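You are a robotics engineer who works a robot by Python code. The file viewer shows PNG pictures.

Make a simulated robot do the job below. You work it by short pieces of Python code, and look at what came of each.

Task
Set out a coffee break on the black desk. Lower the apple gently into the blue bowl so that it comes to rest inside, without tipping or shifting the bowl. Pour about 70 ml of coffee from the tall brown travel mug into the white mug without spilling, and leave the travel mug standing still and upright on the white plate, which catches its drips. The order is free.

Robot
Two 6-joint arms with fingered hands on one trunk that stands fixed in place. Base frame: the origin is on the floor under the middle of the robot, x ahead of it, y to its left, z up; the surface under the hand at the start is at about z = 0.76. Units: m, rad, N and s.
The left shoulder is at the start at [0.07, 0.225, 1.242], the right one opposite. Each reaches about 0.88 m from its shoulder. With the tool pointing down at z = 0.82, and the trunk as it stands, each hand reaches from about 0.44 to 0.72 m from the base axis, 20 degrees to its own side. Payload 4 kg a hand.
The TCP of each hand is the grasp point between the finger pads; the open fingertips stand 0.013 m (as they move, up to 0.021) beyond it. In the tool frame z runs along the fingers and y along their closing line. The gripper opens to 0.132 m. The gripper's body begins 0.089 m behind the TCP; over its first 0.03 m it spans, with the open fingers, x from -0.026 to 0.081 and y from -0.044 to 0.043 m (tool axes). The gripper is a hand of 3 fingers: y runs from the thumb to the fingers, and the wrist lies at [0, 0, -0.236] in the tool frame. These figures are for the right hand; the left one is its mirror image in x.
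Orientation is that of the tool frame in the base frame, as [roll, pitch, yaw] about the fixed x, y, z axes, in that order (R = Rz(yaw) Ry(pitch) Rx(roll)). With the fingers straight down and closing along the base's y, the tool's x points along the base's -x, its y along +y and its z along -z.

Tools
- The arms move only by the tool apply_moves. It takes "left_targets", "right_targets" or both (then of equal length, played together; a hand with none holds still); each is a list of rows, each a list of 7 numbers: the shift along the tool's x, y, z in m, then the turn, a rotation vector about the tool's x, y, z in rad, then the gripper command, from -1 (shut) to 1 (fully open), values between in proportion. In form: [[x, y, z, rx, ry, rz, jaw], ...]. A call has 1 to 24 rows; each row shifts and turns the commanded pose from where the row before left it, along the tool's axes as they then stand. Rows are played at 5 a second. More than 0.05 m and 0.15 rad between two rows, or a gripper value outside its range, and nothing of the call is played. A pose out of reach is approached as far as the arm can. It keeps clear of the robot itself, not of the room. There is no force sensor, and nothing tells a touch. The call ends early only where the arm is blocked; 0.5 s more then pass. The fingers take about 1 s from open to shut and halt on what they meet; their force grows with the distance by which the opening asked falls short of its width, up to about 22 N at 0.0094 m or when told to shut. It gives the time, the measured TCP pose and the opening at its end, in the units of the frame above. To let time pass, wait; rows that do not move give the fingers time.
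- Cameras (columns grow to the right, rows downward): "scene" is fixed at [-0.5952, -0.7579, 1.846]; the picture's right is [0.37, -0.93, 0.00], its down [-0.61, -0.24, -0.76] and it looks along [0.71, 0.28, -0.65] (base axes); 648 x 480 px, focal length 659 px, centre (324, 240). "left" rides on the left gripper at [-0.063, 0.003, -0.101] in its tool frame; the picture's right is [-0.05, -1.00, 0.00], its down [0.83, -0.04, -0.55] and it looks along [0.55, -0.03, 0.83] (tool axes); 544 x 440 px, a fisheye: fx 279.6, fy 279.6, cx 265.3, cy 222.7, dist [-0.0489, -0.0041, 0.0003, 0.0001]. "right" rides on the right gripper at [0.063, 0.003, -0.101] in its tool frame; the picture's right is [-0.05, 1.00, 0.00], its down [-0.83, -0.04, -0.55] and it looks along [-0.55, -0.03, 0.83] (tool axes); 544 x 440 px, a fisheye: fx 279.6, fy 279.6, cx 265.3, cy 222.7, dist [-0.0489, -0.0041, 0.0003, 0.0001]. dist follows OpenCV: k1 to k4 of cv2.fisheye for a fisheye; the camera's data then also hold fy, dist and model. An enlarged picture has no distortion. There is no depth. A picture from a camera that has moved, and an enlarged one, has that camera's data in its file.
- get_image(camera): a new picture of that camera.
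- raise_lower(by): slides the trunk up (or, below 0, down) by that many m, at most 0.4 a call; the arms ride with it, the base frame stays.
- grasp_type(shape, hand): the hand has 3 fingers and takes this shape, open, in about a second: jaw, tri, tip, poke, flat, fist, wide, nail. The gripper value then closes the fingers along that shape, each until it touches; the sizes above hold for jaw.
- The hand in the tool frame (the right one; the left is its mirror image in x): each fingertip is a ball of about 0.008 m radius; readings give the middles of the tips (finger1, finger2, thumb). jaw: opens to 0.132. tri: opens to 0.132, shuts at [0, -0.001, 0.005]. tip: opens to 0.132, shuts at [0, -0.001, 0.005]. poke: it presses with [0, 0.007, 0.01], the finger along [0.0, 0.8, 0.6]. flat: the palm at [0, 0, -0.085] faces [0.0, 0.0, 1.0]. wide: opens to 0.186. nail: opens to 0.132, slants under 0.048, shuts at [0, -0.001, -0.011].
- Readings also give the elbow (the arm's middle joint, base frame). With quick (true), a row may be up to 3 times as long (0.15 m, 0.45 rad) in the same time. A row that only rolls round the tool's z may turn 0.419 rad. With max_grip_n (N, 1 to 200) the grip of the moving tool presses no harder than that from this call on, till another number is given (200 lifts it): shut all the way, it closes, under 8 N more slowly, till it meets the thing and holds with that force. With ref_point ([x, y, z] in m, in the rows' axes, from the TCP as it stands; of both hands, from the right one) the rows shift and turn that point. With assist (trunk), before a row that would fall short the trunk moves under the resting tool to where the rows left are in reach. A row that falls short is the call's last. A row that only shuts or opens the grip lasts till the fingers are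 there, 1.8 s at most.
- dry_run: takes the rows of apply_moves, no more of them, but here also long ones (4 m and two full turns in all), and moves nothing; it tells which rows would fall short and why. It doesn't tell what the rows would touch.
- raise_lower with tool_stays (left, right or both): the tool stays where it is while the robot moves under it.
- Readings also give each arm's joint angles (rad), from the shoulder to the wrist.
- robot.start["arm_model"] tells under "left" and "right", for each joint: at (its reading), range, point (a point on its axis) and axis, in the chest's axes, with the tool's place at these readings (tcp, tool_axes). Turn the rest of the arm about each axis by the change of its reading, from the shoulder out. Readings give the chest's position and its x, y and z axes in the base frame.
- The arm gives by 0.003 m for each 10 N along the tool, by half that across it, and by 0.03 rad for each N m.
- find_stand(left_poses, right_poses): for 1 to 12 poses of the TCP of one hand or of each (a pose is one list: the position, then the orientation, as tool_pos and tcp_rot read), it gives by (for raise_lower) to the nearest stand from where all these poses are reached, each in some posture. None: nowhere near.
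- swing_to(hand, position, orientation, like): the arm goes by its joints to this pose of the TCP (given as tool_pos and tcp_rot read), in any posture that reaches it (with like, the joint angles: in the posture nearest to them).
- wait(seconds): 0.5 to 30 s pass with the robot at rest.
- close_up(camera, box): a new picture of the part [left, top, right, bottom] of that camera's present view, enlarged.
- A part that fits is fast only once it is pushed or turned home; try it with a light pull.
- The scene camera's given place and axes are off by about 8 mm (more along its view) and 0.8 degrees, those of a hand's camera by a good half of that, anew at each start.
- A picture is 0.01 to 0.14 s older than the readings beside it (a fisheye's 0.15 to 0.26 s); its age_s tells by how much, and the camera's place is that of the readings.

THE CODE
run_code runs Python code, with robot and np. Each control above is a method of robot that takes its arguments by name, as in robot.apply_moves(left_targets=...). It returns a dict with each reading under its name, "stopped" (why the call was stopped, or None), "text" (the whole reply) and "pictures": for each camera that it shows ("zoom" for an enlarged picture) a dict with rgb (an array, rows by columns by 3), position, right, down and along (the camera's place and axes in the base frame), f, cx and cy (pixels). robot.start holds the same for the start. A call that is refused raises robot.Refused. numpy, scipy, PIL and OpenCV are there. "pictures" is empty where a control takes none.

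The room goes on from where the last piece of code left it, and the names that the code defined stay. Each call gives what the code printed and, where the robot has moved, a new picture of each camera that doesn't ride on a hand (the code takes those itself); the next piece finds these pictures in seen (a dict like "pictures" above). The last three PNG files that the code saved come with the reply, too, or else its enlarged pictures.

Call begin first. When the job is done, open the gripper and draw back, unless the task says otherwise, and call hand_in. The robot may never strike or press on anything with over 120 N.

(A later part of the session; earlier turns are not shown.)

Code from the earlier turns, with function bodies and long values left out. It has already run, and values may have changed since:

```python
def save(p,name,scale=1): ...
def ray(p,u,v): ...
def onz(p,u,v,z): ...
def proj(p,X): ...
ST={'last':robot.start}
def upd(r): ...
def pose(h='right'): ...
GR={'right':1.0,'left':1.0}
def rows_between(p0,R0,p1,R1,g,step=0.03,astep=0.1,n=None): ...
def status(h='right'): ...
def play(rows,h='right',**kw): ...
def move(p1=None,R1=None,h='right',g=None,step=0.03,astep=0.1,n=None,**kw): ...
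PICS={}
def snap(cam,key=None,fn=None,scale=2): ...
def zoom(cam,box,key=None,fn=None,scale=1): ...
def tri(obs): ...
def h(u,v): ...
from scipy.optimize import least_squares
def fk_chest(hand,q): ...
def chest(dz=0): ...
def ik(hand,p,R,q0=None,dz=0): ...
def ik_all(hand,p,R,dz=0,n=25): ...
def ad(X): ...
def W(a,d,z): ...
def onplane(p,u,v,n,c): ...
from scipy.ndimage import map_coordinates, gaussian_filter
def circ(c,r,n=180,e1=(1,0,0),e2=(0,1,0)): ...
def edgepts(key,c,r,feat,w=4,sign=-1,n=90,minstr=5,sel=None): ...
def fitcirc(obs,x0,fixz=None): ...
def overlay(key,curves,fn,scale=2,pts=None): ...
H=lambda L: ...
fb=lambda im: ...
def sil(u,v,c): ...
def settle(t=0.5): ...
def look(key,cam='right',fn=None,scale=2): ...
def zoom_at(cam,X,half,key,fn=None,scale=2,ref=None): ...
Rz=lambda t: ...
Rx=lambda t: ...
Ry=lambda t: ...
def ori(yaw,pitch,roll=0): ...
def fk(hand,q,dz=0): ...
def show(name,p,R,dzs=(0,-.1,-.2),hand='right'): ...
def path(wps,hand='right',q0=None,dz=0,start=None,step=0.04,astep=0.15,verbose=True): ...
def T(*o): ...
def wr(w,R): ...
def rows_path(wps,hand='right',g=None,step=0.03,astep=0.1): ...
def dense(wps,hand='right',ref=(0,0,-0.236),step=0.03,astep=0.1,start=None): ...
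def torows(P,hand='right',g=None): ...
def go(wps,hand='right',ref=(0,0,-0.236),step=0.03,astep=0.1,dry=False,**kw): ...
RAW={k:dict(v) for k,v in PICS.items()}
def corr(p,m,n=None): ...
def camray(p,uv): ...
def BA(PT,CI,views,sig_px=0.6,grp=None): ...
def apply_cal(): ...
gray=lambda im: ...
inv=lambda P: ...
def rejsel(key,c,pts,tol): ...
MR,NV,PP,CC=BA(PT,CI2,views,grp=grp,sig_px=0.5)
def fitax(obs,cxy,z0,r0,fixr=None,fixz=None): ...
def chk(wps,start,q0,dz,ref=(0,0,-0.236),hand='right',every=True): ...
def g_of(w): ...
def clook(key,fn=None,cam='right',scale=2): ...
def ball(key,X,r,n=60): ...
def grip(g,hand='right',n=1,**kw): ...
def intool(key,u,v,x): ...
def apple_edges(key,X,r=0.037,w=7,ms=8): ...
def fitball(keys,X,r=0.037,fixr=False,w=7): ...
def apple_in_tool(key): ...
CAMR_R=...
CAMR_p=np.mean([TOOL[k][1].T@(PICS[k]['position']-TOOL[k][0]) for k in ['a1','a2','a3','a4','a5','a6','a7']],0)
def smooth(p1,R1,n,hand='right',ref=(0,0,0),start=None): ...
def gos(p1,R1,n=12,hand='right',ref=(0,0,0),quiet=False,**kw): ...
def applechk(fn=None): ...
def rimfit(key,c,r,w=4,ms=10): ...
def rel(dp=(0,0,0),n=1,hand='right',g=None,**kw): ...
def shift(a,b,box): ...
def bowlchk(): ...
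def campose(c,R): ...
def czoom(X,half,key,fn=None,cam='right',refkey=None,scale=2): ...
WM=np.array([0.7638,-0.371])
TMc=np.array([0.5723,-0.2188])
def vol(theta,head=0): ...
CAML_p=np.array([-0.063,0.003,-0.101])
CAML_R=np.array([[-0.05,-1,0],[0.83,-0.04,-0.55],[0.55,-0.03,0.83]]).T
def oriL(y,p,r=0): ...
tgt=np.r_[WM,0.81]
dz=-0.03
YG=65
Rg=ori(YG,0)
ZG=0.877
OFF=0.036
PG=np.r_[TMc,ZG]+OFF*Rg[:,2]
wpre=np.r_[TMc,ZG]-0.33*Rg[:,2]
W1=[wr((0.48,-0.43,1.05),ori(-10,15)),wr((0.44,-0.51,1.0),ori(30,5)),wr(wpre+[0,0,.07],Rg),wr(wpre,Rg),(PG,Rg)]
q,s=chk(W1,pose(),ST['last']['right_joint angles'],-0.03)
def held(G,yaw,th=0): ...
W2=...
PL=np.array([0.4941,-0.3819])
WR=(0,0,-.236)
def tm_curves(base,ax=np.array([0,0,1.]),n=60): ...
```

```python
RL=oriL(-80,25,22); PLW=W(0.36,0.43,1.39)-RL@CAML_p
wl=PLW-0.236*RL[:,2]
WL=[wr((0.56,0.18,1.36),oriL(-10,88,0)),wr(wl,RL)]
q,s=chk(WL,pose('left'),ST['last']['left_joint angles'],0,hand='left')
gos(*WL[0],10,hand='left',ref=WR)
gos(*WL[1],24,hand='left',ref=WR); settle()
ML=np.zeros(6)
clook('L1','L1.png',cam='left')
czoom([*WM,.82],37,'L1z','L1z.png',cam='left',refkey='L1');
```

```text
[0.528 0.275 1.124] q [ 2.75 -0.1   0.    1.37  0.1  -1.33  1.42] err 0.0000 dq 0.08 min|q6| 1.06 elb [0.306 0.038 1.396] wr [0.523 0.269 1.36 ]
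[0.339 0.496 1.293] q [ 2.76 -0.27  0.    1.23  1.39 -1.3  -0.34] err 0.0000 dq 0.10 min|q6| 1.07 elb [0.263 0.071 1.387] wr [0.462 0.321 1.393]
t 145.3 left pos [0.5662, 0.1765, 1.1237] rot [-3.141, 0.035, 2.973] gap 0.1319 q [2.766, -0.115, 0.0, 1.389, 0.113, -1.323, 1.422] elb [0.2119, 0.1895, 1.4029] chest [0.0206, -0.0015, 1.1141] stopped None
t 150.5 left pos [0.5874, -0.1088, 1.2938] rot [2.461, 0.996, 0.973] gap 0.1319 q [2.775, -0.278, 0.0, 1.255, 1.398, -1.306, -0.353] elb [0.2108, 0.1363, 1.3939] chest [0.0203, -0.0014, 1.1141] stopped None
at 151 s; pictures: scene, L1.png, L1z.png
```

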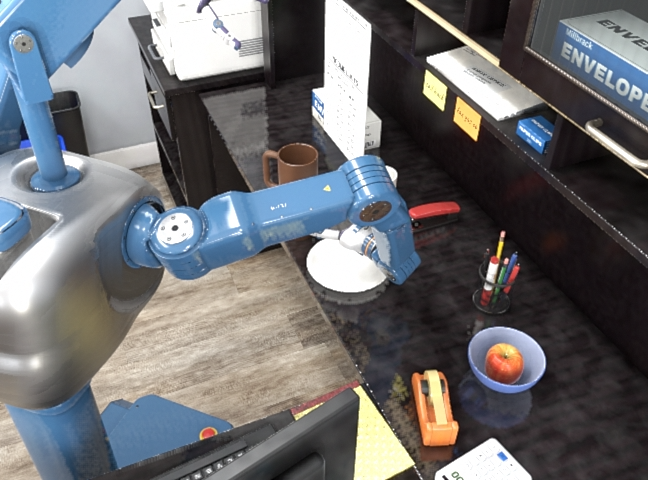

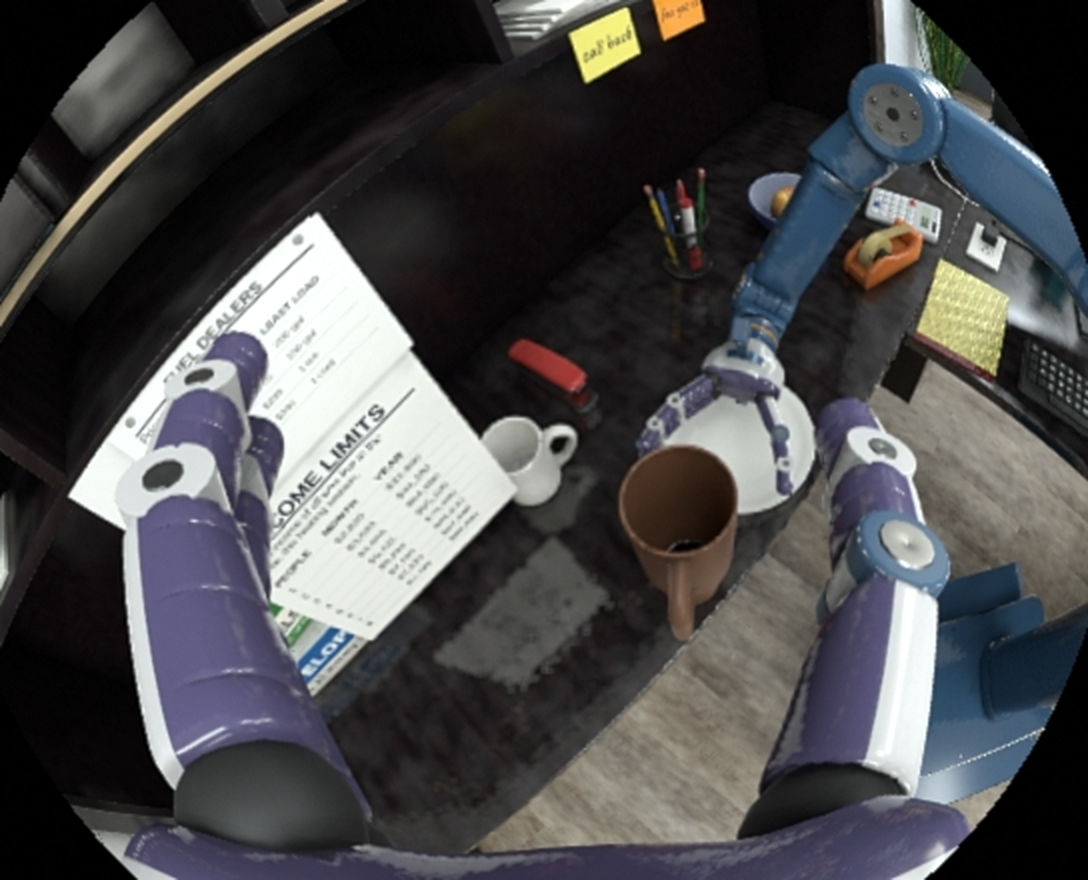

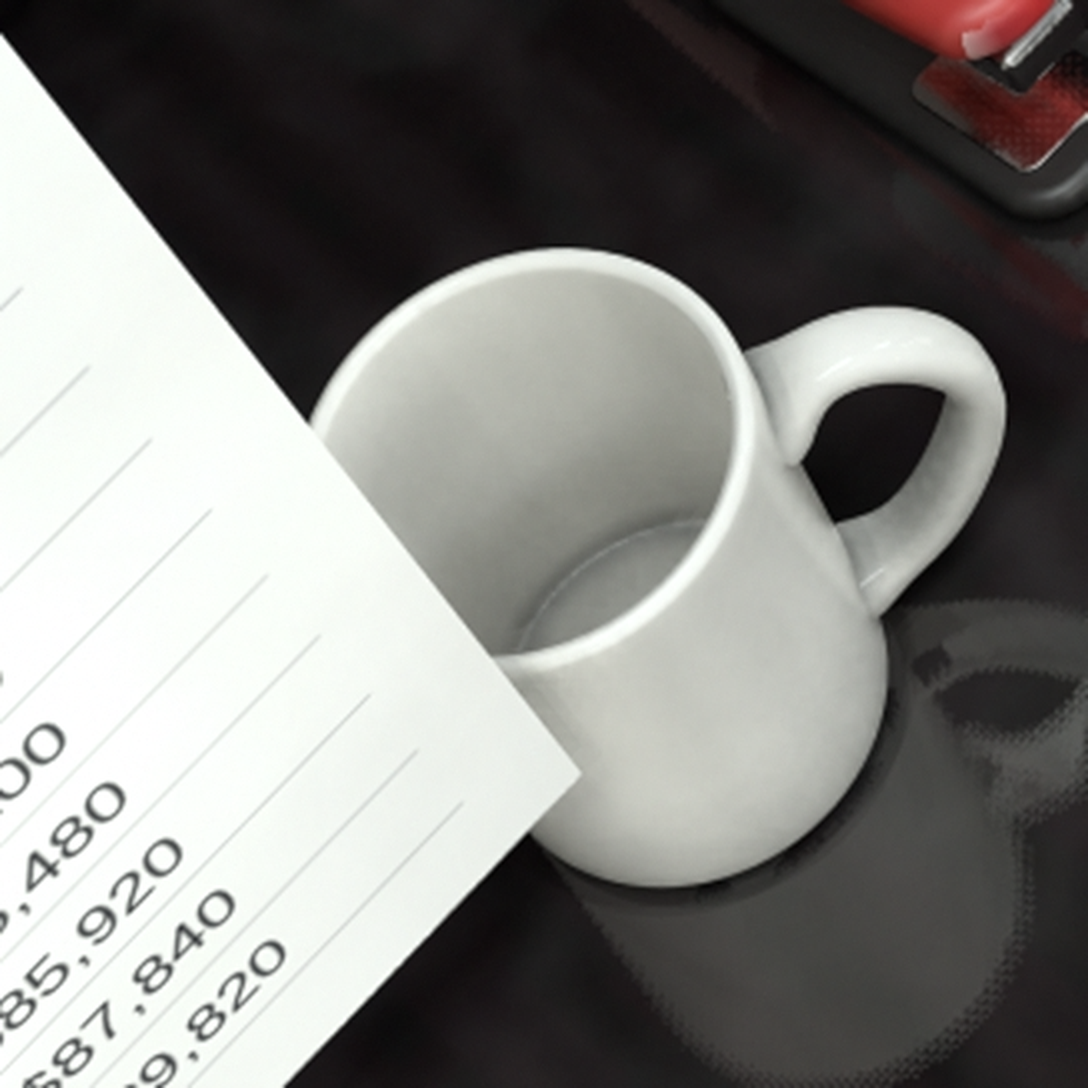

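```python
WZ=0.8535
LP=[('L1',(517,494),PP['p1']),('L1',(372,640),PP['p2']),('L1',(648,190),PP['ye']),('L1',(702,174),PP['gr']),('L1z',(581,773),PP['p1'])]
LC=[('L1z',[(311,425),(400,308),(480,260),(565,247),(660,272),(725,330)],[*WM,WZ,0.0400]),
    ('L1',[(618,505),(685,444),(738,497),(640,462),(720,456)],list(CC['tm'])),('L1',[(816,440),(800,487),(760,511),(790,392)],list(CC['plate']))]
def fL(m):
    res=[]
    for k,uv,X in LP:
        p=corr(RAW[k],m); res+=list((proj(p,X)[0]-h(*uv))*280/p['f']*(0.7 if k=='L1' else 0.7))
    for k,L,c in LC:
        p=corr(RAW[k],m); C=proj(p,circ(c[:3],c[3],2000))
        for uv in H(L): res.append(np.min(np.linalg.norm(C-uv,axis=1))*280/p['f']*(1 if k=='L1' else 3))
    return np.r_[res,m[:3]/.006,m[3:]/.01]
s=least_squares(fL,np.zeros(6),x_scale=.003,diff_step=None); ML=s.x; print(ML.round(4),np.abs(s.fun).mean())
for k in ['L1','L1z']: PICS[k]=corr(RAW[k],ML)
flo=H([(521,648),(545,600),(590,558),(640,532),(700,519)])
print('floor',fitax({'L1z':flo},WM,.768,.034,fixr=.034))
overlay('L1z',[circ([*WM,WZ],.04),circ([*WM,.768],.034),circ([*WM,.787],.0344)],'o1.png')
TMc2=TMc+0.001*Rg[:2,1]
gos(np.r_[TMc2,ZG]-0.02*Rg[:,2],Rg,10); 
gos(np.r_[TMc2,ZG]+0.028*Rg[:,2],Rg,10); settle()
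clook('g2','g2.png')
clook('L2',cam='left'); czoom([*TMc,.89],60,'L2z','L2z.png',cam='left',refkey='L2');
```

```text
[-0.003   0.0018  0.0014  0.0026 -0.0042  0.0069] 0.49408989712778173
floor (np.float64(0.7666595006789312), 0.034, np.float64(0.19728299666449126))
t 153.8 right pos [0.5627, -0.2363, 0.8753] rot [-0.918, -1.568, -1.091] gap 0.1314 q [1.927, 0.691, 0.0, 1.569, -1.845, 1.433, 1.881] elb [0.3121, -0.4321, 1.176] chest [0.0207, -0.0015, 1.1141] stopped None
t 156.1 right pos [0.5853, -0.1943, 0.8779] rot [2.269, -1.568, 2.009] gap 0.1314 q [1.911, 0.548, 0.0, 1.573, -1.705, 1.435, 1.859] elb [0.3391, -0.392, 1.1788] chest [0.0207, -0.0014, 1.1141] stopped None
at 157 s; pictures: scene, o1.png, g2.png, L2z.png
```

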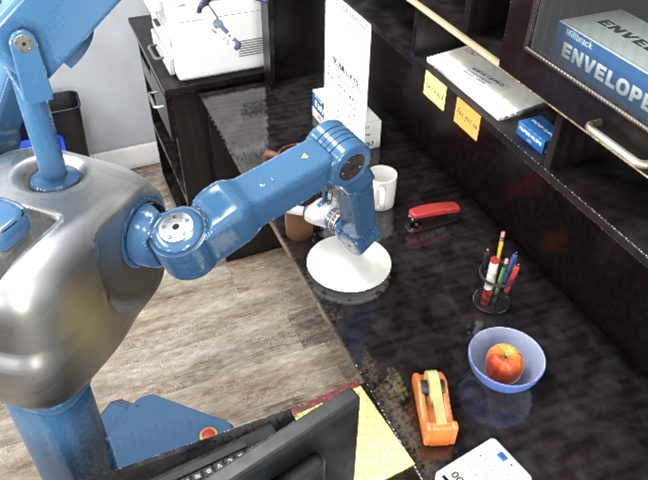

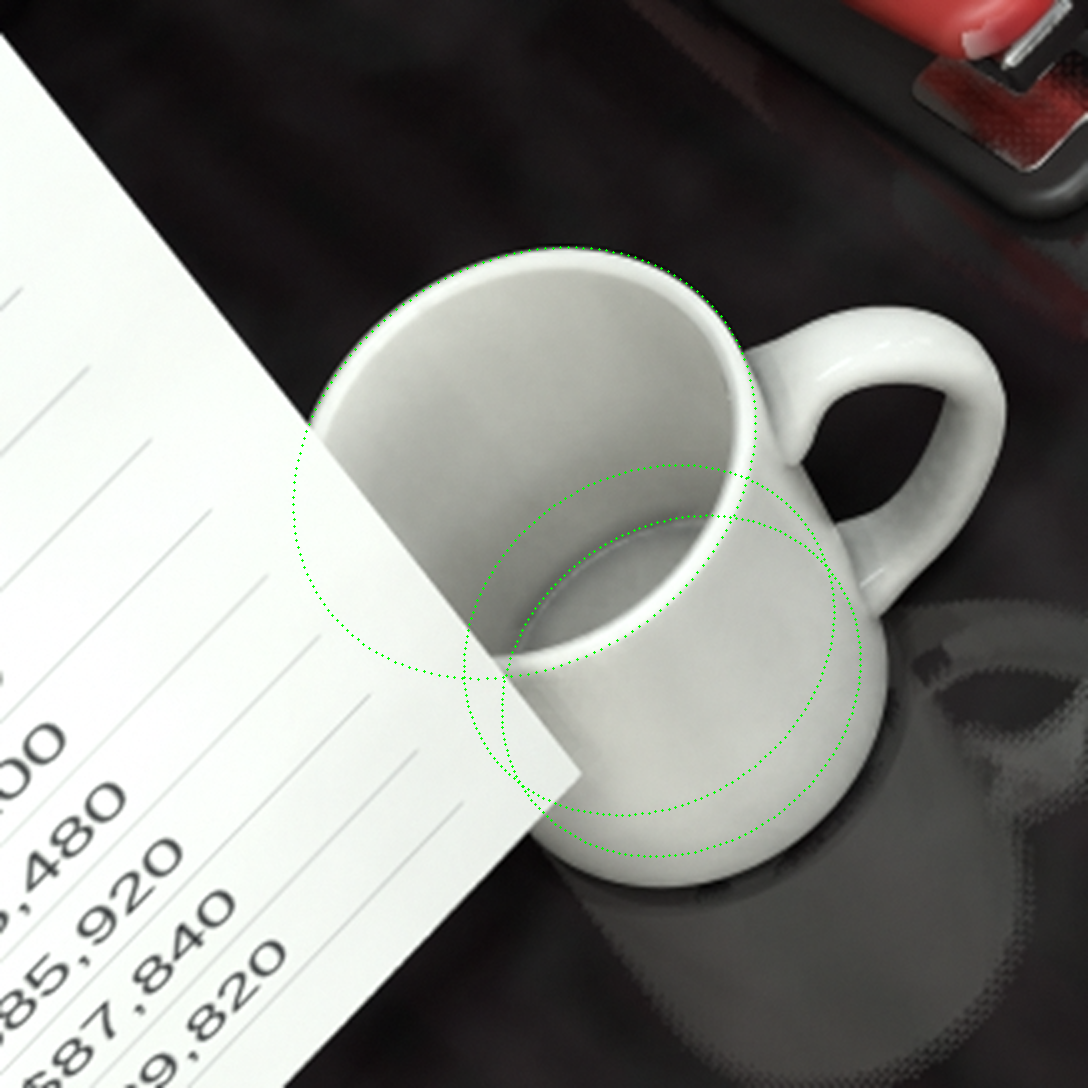

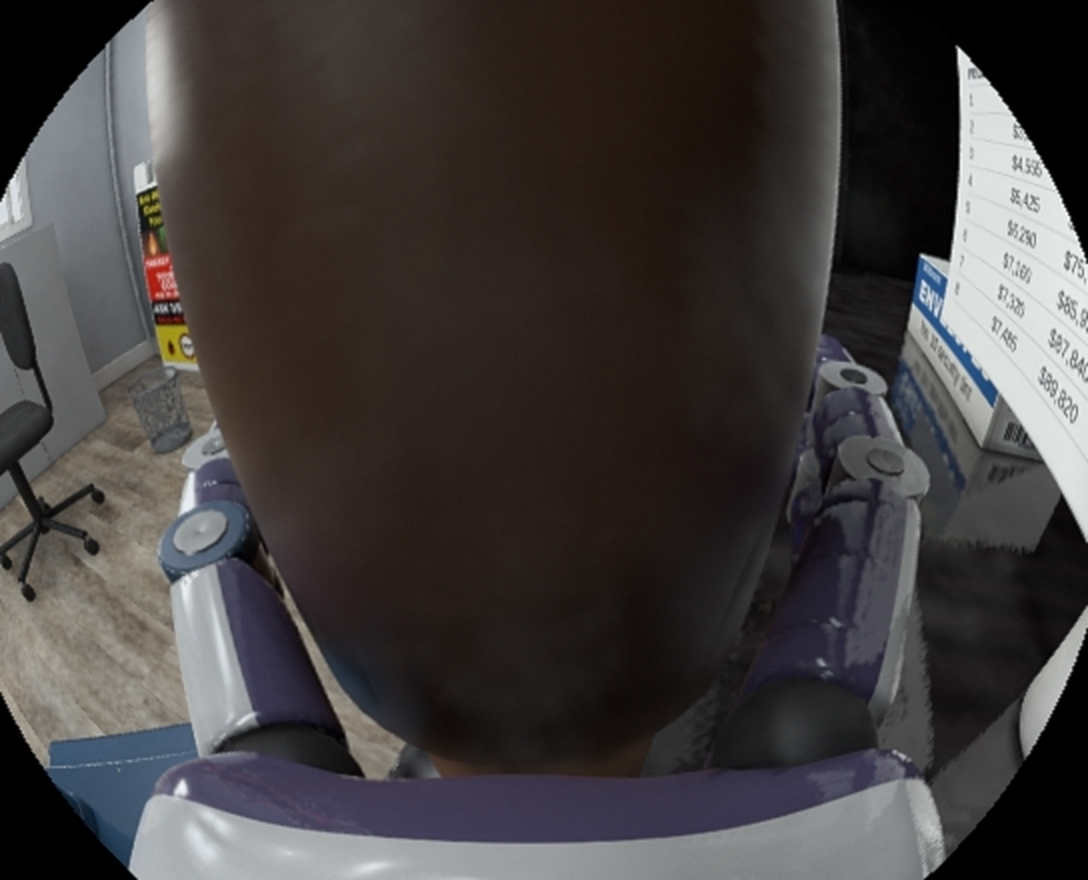

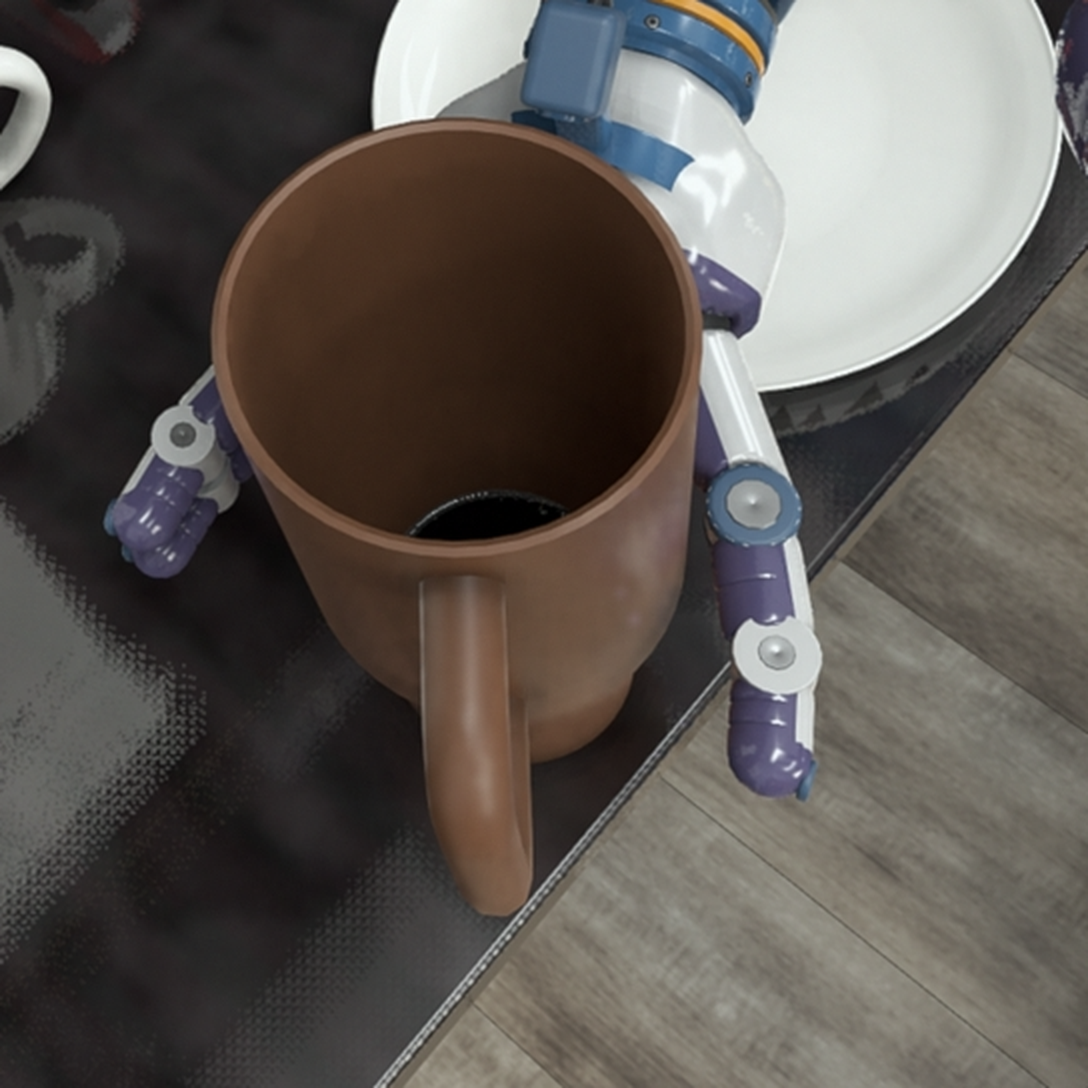

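```python
def tm_sil(key):
    im=PICS[key]['rgb'].astype(float); return im
def camray_tool(key,uv):
    return camray(RAW[key],[uv])[0]@CAMR_R.T
def fit_tm_tool(key,pts,free_tilt=False):
    D=np.array([camray_tool(key,h(*x)) for x in pts])
    def f(x):
        c=np.array([0,x[0],x[1]]); ax=np.array([1,x[2],x[3]]) if free_tilt else np.array([1.,0,0]); ax=ax/np.linalg.norm(ax); res=[]
        for d in D:
            n=np.cross(d,ax); n/=np.linalg.norm(n); dist=abs((c-CAMR_p)@n)
            t=np.linalg.lstsq(np.c_[d,-ax],c-CAMR_p,rcond=None)[0][1]
            res.append((dist-(0.0462+t*0.0012/0.116))*1000)
        return np.r_[res,x[2]*3,x[3]*3]
    s=least_squares(f,[0,-.03,0,0],x_scale=.003); return s.x.round(4),np.abs(s.fun).mean().round(2)
pts=[(147,60),(158,180),(190,335),(240,490),(300,620),(840,30),(840,150),(826,300),(805,420),(770,570)]
print(fit_tm_tool('g2',pts),fit_tm_tool('g2',pts,True))
p,R=pose(); print(R.T@(np.r_[TMc,p[2]]-p), R.round(4))
overlay('g2',tm_curves(np.r_[TMc,.759])+[circ([*TMc,z],.0465) for z in (.88,.91,.94,.965)],'o1.png')
```

```text
(array([ 0.0004, -0.0268,  0.    ,  0.    ]), np.float64(0.35)) (array([ 0.0003, -0.0279,  0.0006,  0.0249]), np.float64(0.18))
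[-2.76375572e-05 -1.65658236e-03 -2.75563962e-02] [[-8.000e-04  9.071e-01  4.209e-01]
 [ 1.600e-03 -4.209e-01  9.071e-01]
 [ 1.000e+00  1.400e-03 -1.100e-03]]
at 157 s; pictures: o1.png
```

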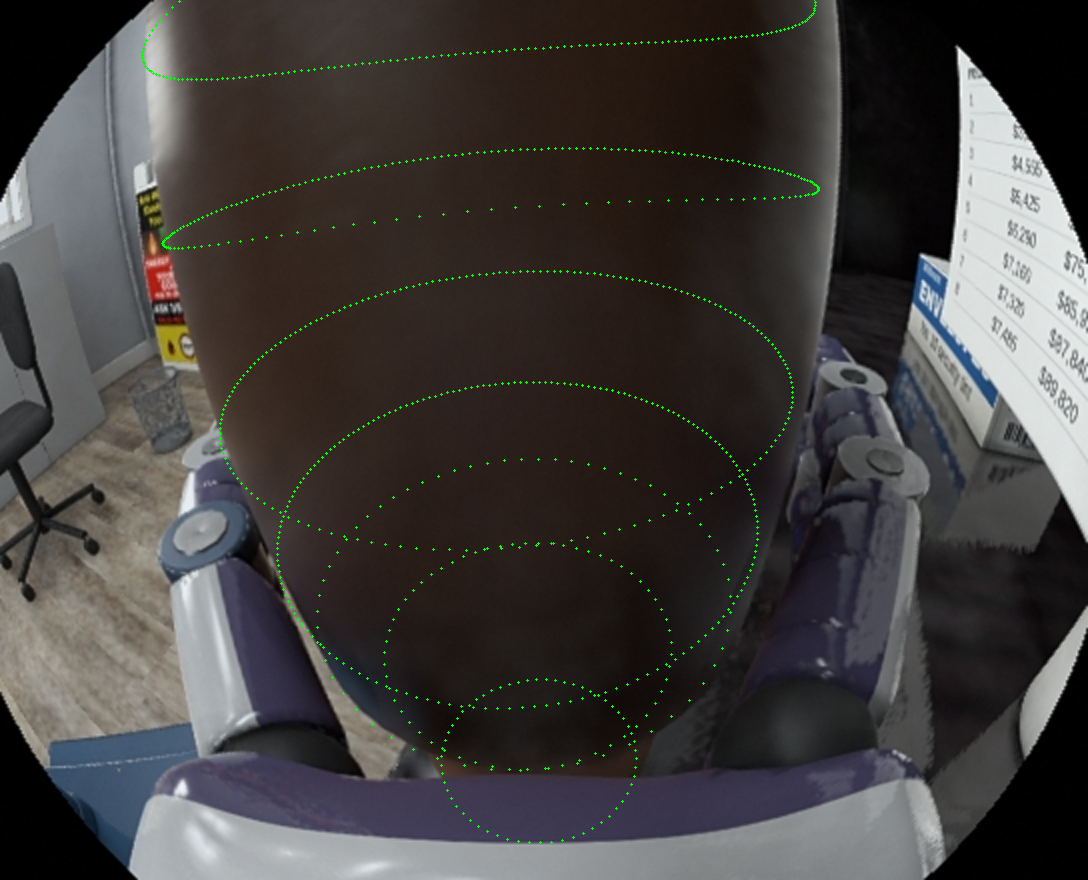

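```python
play([[0,0.0002,0.002,0,0,0,1.0]]*4); settle(); status()
LB=[int(x) for x in np.r_[proj(PICS['L2'],[*TMc,.89])[0]-60,proj(PICS['L2'],[*TMc,.89])[0]+60]]
t0=zoom('left',LB); print('moved?',shift(PICS['L2z'],t0,(200,260,290,470)))
grip(g_of(0.112),max_grip_n=6)
grip(-1,n=4,max_grip_n=6)
t1=zoom('left',LB,fn='t1.png',scale=2); print('moved?',shift(t0,t1,(200,260,290,470)))
grip(-1,n=4,max_grip_n=200); settle()
t2=zoom('left',LB,fn='t2.png',scale=2); print('moved?',shift(t0,t2,(200,260,290,470)))
clook('g3','g3.png');
```

```text
t 158.5 right pos [0.589, -0.1877, 0.8792] rot [2.448, -1.566, 1.829] gap 0.1316 q [1.909, 0.527, 0.0, 1.571, -1.682, 1.435, 1.861] elb [0.3418, -0.3861, 1.1798] chest [0.0203, -0.0014, 1.1141] stopped None
moved? [-9.87  9.56]
t 160.6 right pos [0.5893, -0.1879, 0.8789] rot [2.102, -1.567, 2.177] gap 0.1099 q [1.908, 0.525, 0.0, 1.567, -1.682, 1.436, 1.859] elb [0.3462, -0.3846, 1.1793] chest [0.0206, -0.0016, 1.1141] stopped None
[[0.0123, 0.0628, 0.0062], [-0.0122, 0.0633, 0.0057], [0.0004, -0.0643, 0.0043]]
t 164.0 right pos [0.5899, -0.1882, 0.8794] rot [2.241, -1.568, 2.036] gap 0.0653 q [1.908, 0.525, 0.0, 1.569, -1.681, 1.436, 1.861] elb [0.3462, -0.3846, 1.1793] chest [0.0207, -0.0015, 1.1141] stopped None
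[[0.0116, 0.0335, 0.005], [-0.0124, 0.0334, 0.0052], [-0.0004, -0.0509, 0.0032]]
moved? [ 9.94 -9.95]
t 165.0 right pos [0.5902, -0.1877, 0.8794] rot [2.289, -1.567, 1.988] gap 0.0639 q [1.908, 0.525, 0.0, 1.567, -1.681, 1.436, 1.861] elb [0.3462, -0.3846, 1.1793] chest [0.0209, -0.0014, 1.1141] stopped None
[[0.0119, 0.0309, 0.004], [-0.0121, 0.0295, 0.0046], [-0.0003, -0.0491, 0.0038]]
moved? [ 11.09 -10.5 ]
at 166 s; pictures: scene, t1.png, t2.png, g3.png
```

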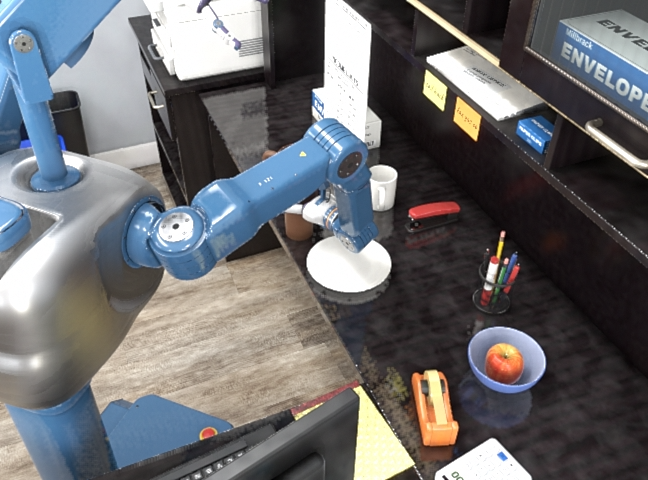

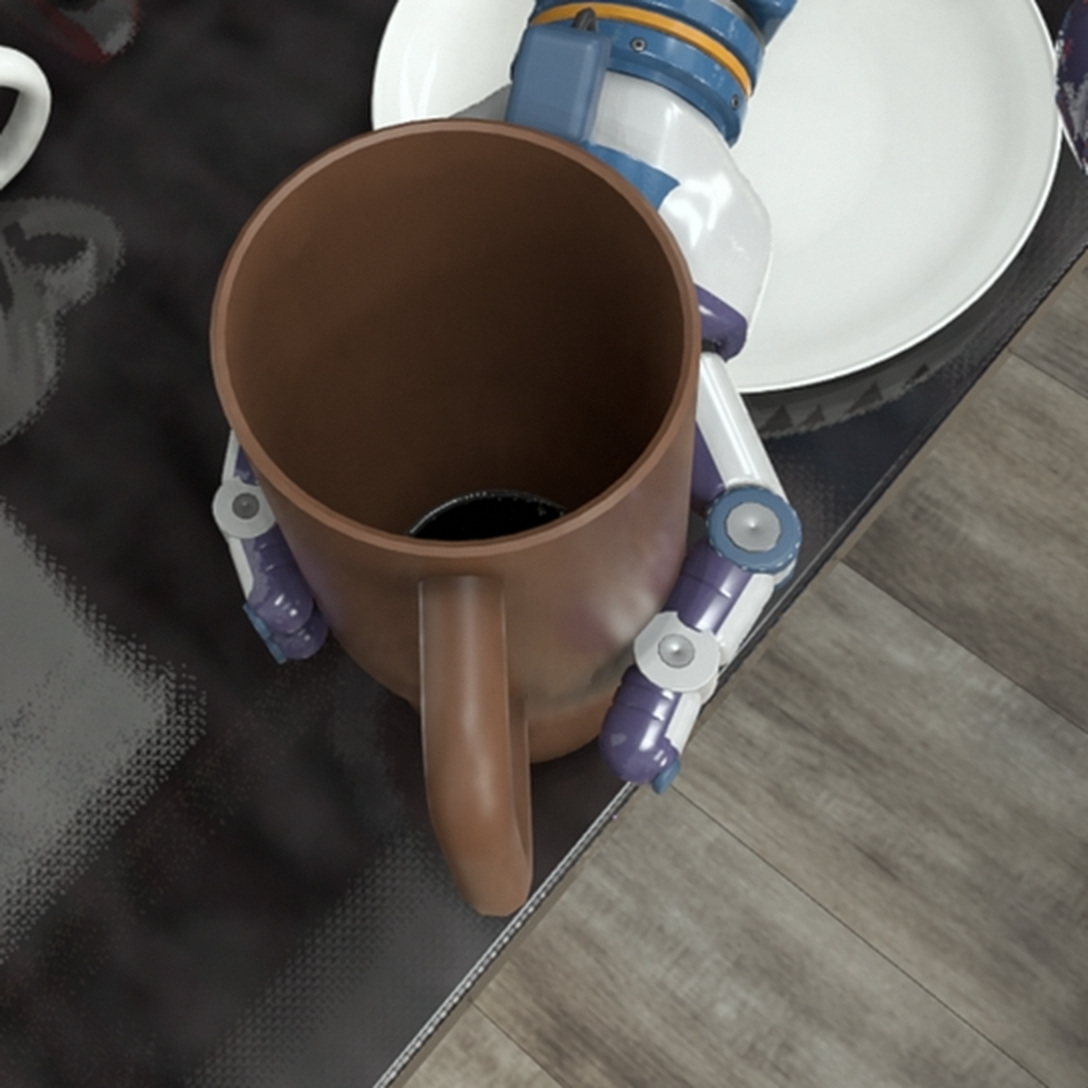

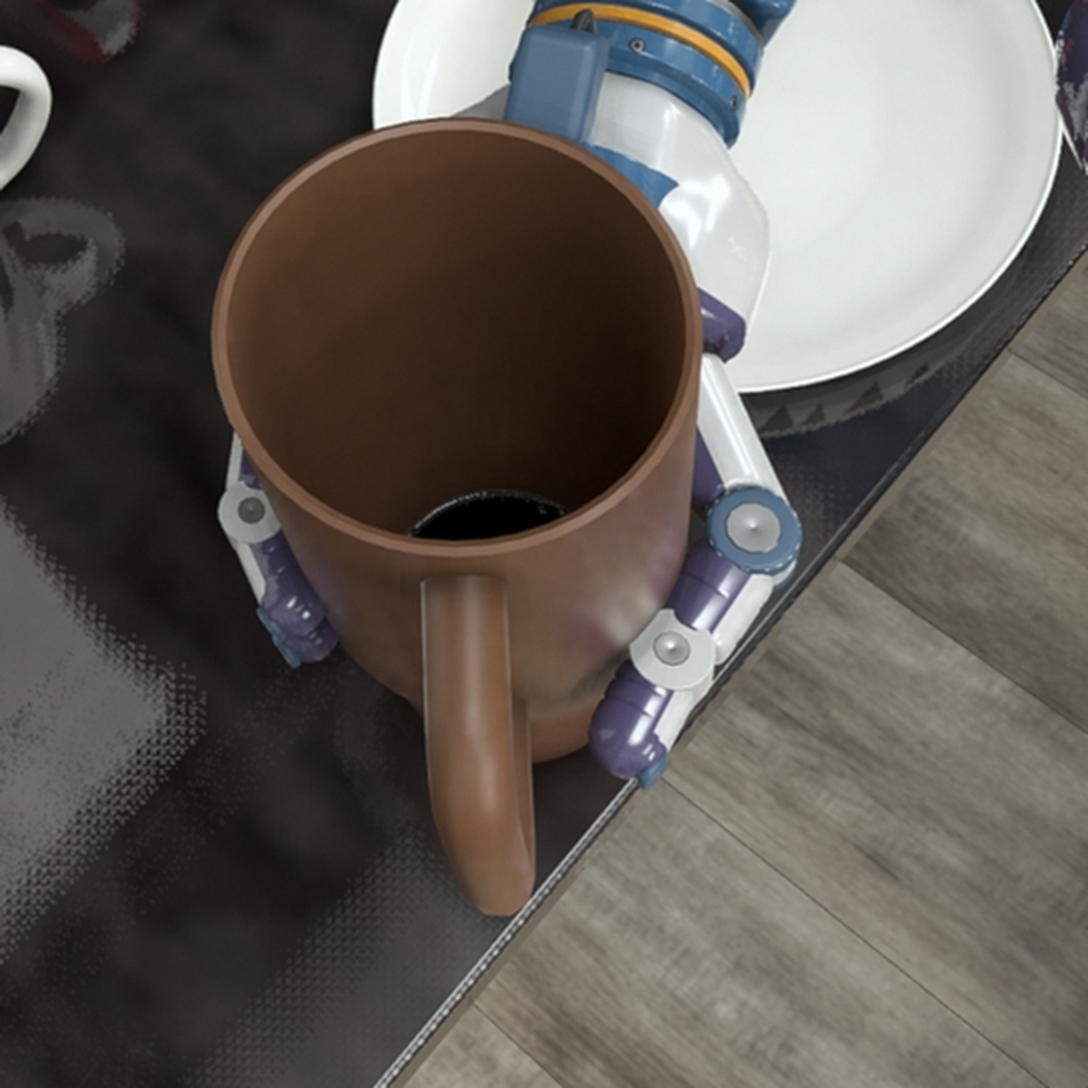

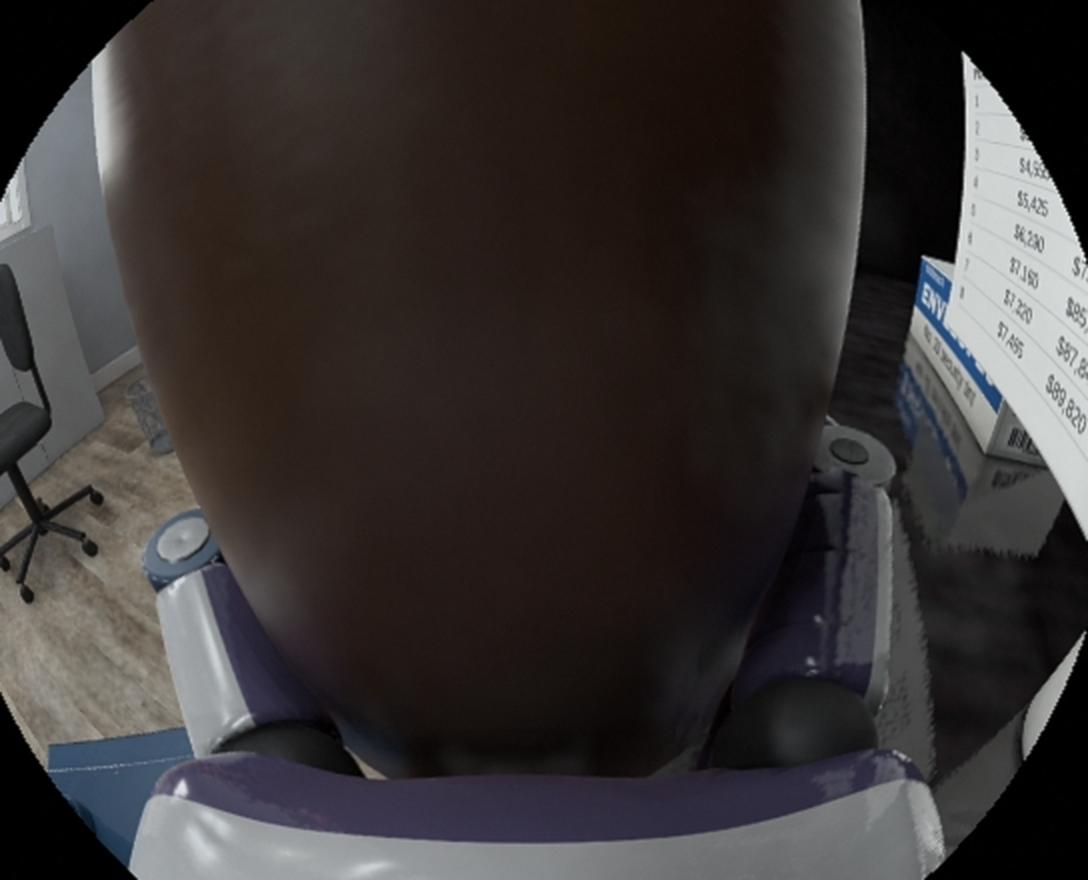

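```python
PG_meas=pose(); print(PG_meas[0])
def sil_pts(key):
    # silhouette of the held mug in the right hand camera at fixed rows
    im=gaussian_filter(PICS[key]['rgb'].astype(float),(1.2,0.6,0)); out=[]
    for v,(u0,u1) in [(30,(424,440)),(60,(424,440)),(100,(422,440))]:
        row=im[v,u0:u1].mean(1); g=-np.gradient(row); j=g[1:-1].argmax()+1; out.append(u0+j+0.5*(g[j-1]-g[j+1])/(g[j-1]-2*g[j]+g[j+1]))
    return np.round(out,2)
print(sil_pts('g3'))
pts=[(93,90),(108,220),(150,390),(200,515),(864,50),(863,180),(845,330),(815,460),(770,590)]
print(fit_tm_tool('g3',pts),fit_tm_tool('g3',pts,True))
rel((0,0,0.006),n=4); settle(1); status(); print(ST['last']['right_fingertips'])
clook('g4','g4.png'); t3=zoom('left',LB,fn='t3.png',scale=2); print(shift(t2,t3,(200,260,290,470)),'hand',shift(t2,t3,(350,240,402,290)))
settle(4); clook('g5'); t4=zoom('left',LB); print(shift(t3,t4,(200,260,290,470)),ST['last']['right_fingertips'],sil_pts('g4'),sil_pts('g5'))
zoom('scene',[270,190,330,250],'zs1','zs1.png',1.5);
```

```text
[ 0.5902 -0.1877  0.8793]
[432.28 432.88 430.88]
(array([-0.0015, -0.0343,  0.    ,  0.    ]), np.float64(0.18)) (array([-0.0023, -0.0348,  0.0134,  0.0085]), np.float64(0.08))
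t 167.8 right pos [0.5907, -0.1882, 0.8847] rot [1.304, -1.566, 2.975] gap 0.0638 q [1.925, 0.531, 0.0, 1.578, -1.686, 1.431, 1.864] elb [0.3393, -0.3877, 1.184] chest [0.0223, -0.0006, 1.1143] stopped None
[[0.0119, 0.0309, 0.004], [-0.0121, 0.0295, 0.0046], [-0.0003, -0.0491, 0.0038]]
[-1.1  -5.17] hand [-0.02 -4.85]
[-0.02  0.01] [[0.0119, 0.0309, 0.004], [-0.0121, 0.0295, 0.0046], [-0.0003, -0.0491, 0.0038]] [431.49 431.93 430.06] [431.49 431.93 430.06]
at 172 s; pictures: scene, g4.png, t3.png, zs1.png
```

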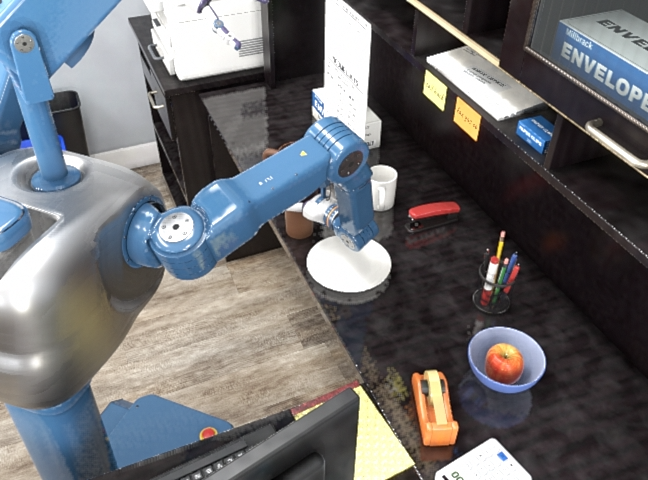

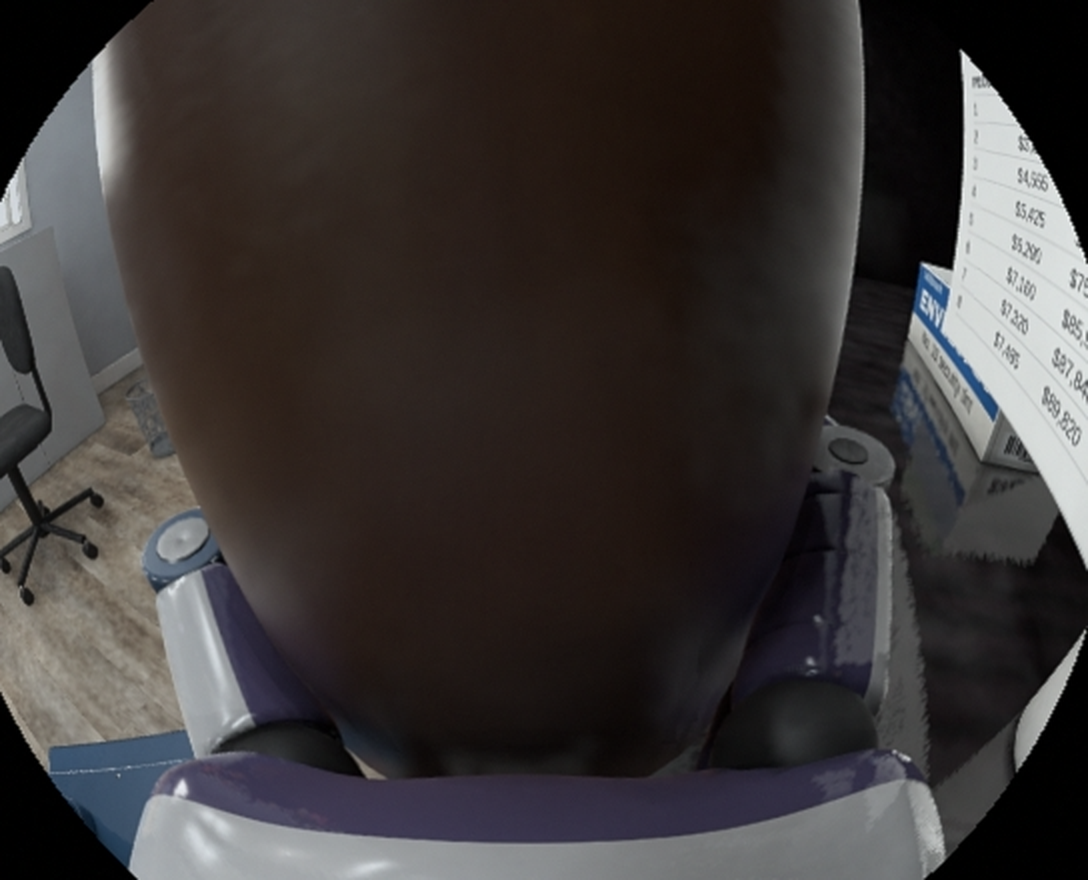

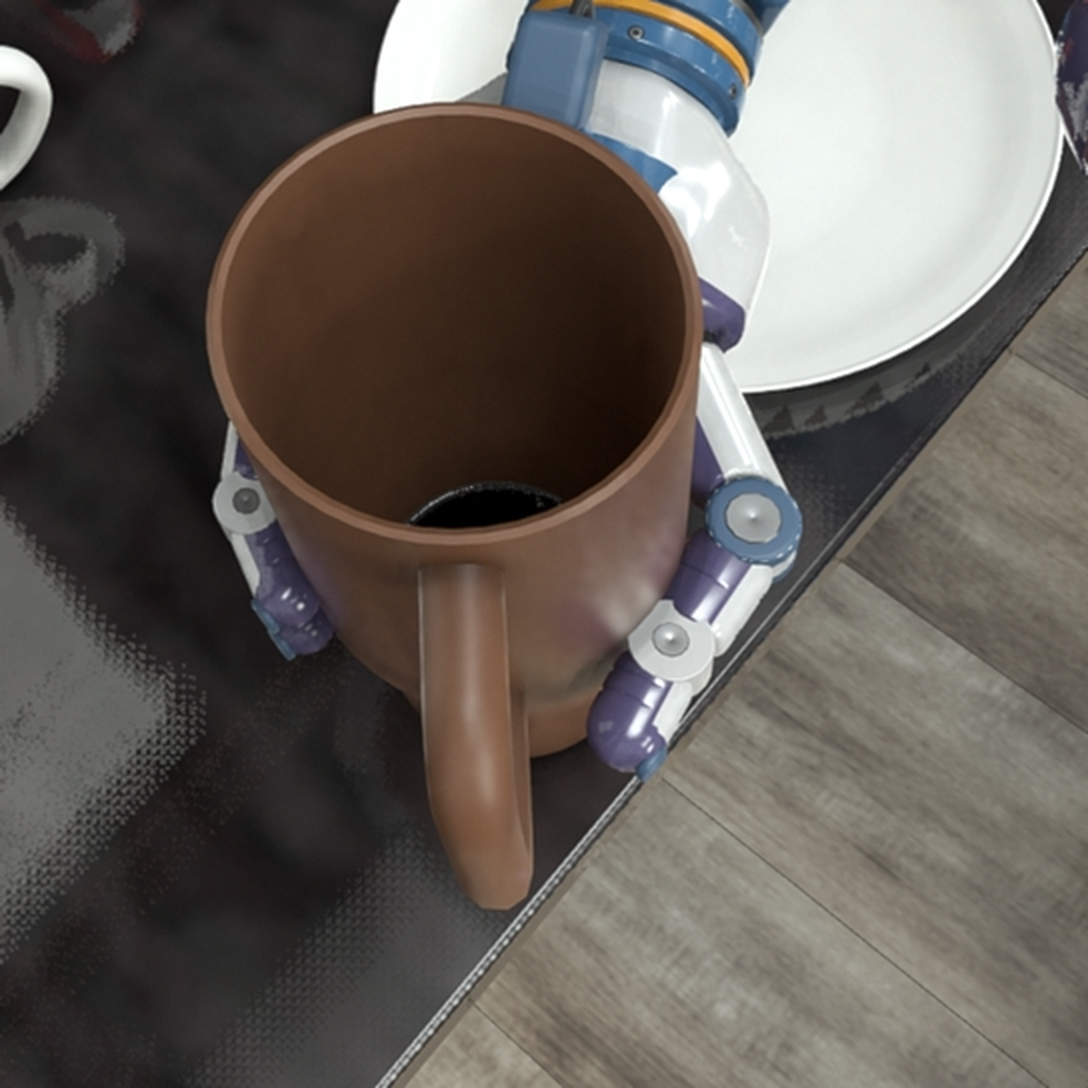

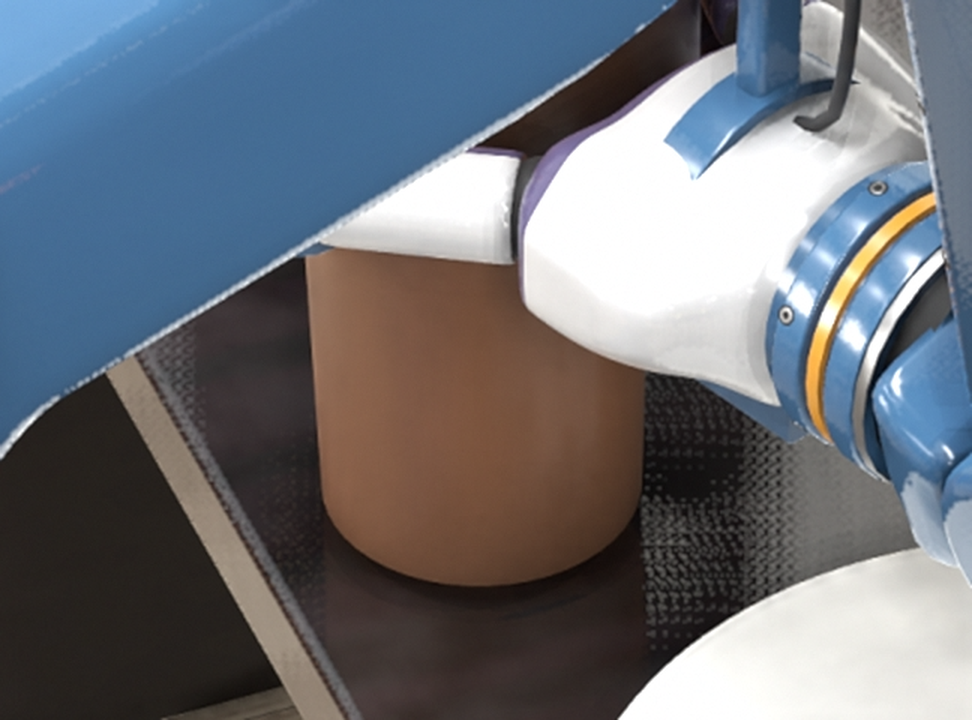

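```python
AXP=np.array([0,-0.002,-0.0345]); XTOP=0.113; XBOT=-0.120
def held(G,yaw,th=0): R=ori(yaw,0,-th); return (np.array(G)-R@AXP,R)
def gripchk(key='gx',fn=None):
    clook(key,fn); s=sil_pts(key); print('  sil',s,ST['last']['right_fingertips']); 
    assert np.abs(s-[431.5,431.9,430.1]).max()<5 and 0.058<ST['last']['right_finger_gap']<0.07
gos(*held(W(0.25,0.575,0.92),62),10,ref=AXP); gripchk()
gos(*held(W(0.18,0.66,0.925),15),20,ref=AXP); gripchk()
gos(*held(W(0.14,0.72,0.945),-40),22,ref=AXP); gripchk()
clook('L3','L3.png',cam='left')
```

```text
t 174.2 right pos [0.602, -0.1989, 0.9183] rot [2.378, -1.566, 1.851] gap 0.0634 q [2.044, 0.588, 0.0, 1.639, -1.705, 1.353, 1.906] elb [0.3232, -0.407, 1.2125] chest [0.0224, -0.0007, 1.1143] stopped None
  sil [430.69 431.03 429.32] [[0.0114, 0.0309, 0.0048], [-0.0121, 0.0295, 0.0046], [0.0, -0.0496, 0.003]]
t 179.0 right pos [0.6283, -0.3336, 0.9265] rot [-1.692, -1.566, -1.19] gap 0.0632 q [2.22, 0.887, 0.0, 2.0, -0.99, 1.164, 1.325] elb [0.2488, -0.4761, 1.2146] chest [0.0223, -0.0008, 1.1143] stopped None
  sil [426.78 435.31 433.66] [[0.0114, 0.0309, 0.0048], [-0.0121, 0.0295, 0.0046], [0.0, -0.0496, 0.003]]
t 183.7 right pos [0.6321, -0.4327, 0.9448] rot [1.189, -1.565, 1.253] gap 0.0629 q [2.149, 0.255, 0.0, 1.984, 0.476, 1.522, 1.386] elb [0.3495, -0.3039, 1.2591] chest [0.0225, -0.0007, 1.1143] stopped None
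  sil [429.42 430.17 428.66] [[0.0114, 0.0309, 0.0048], [-0.0121, 0.0295, 0.0046], [0.0, -0.0496, 0.003]]
at 184 s; pictures: scene, L3.png
```

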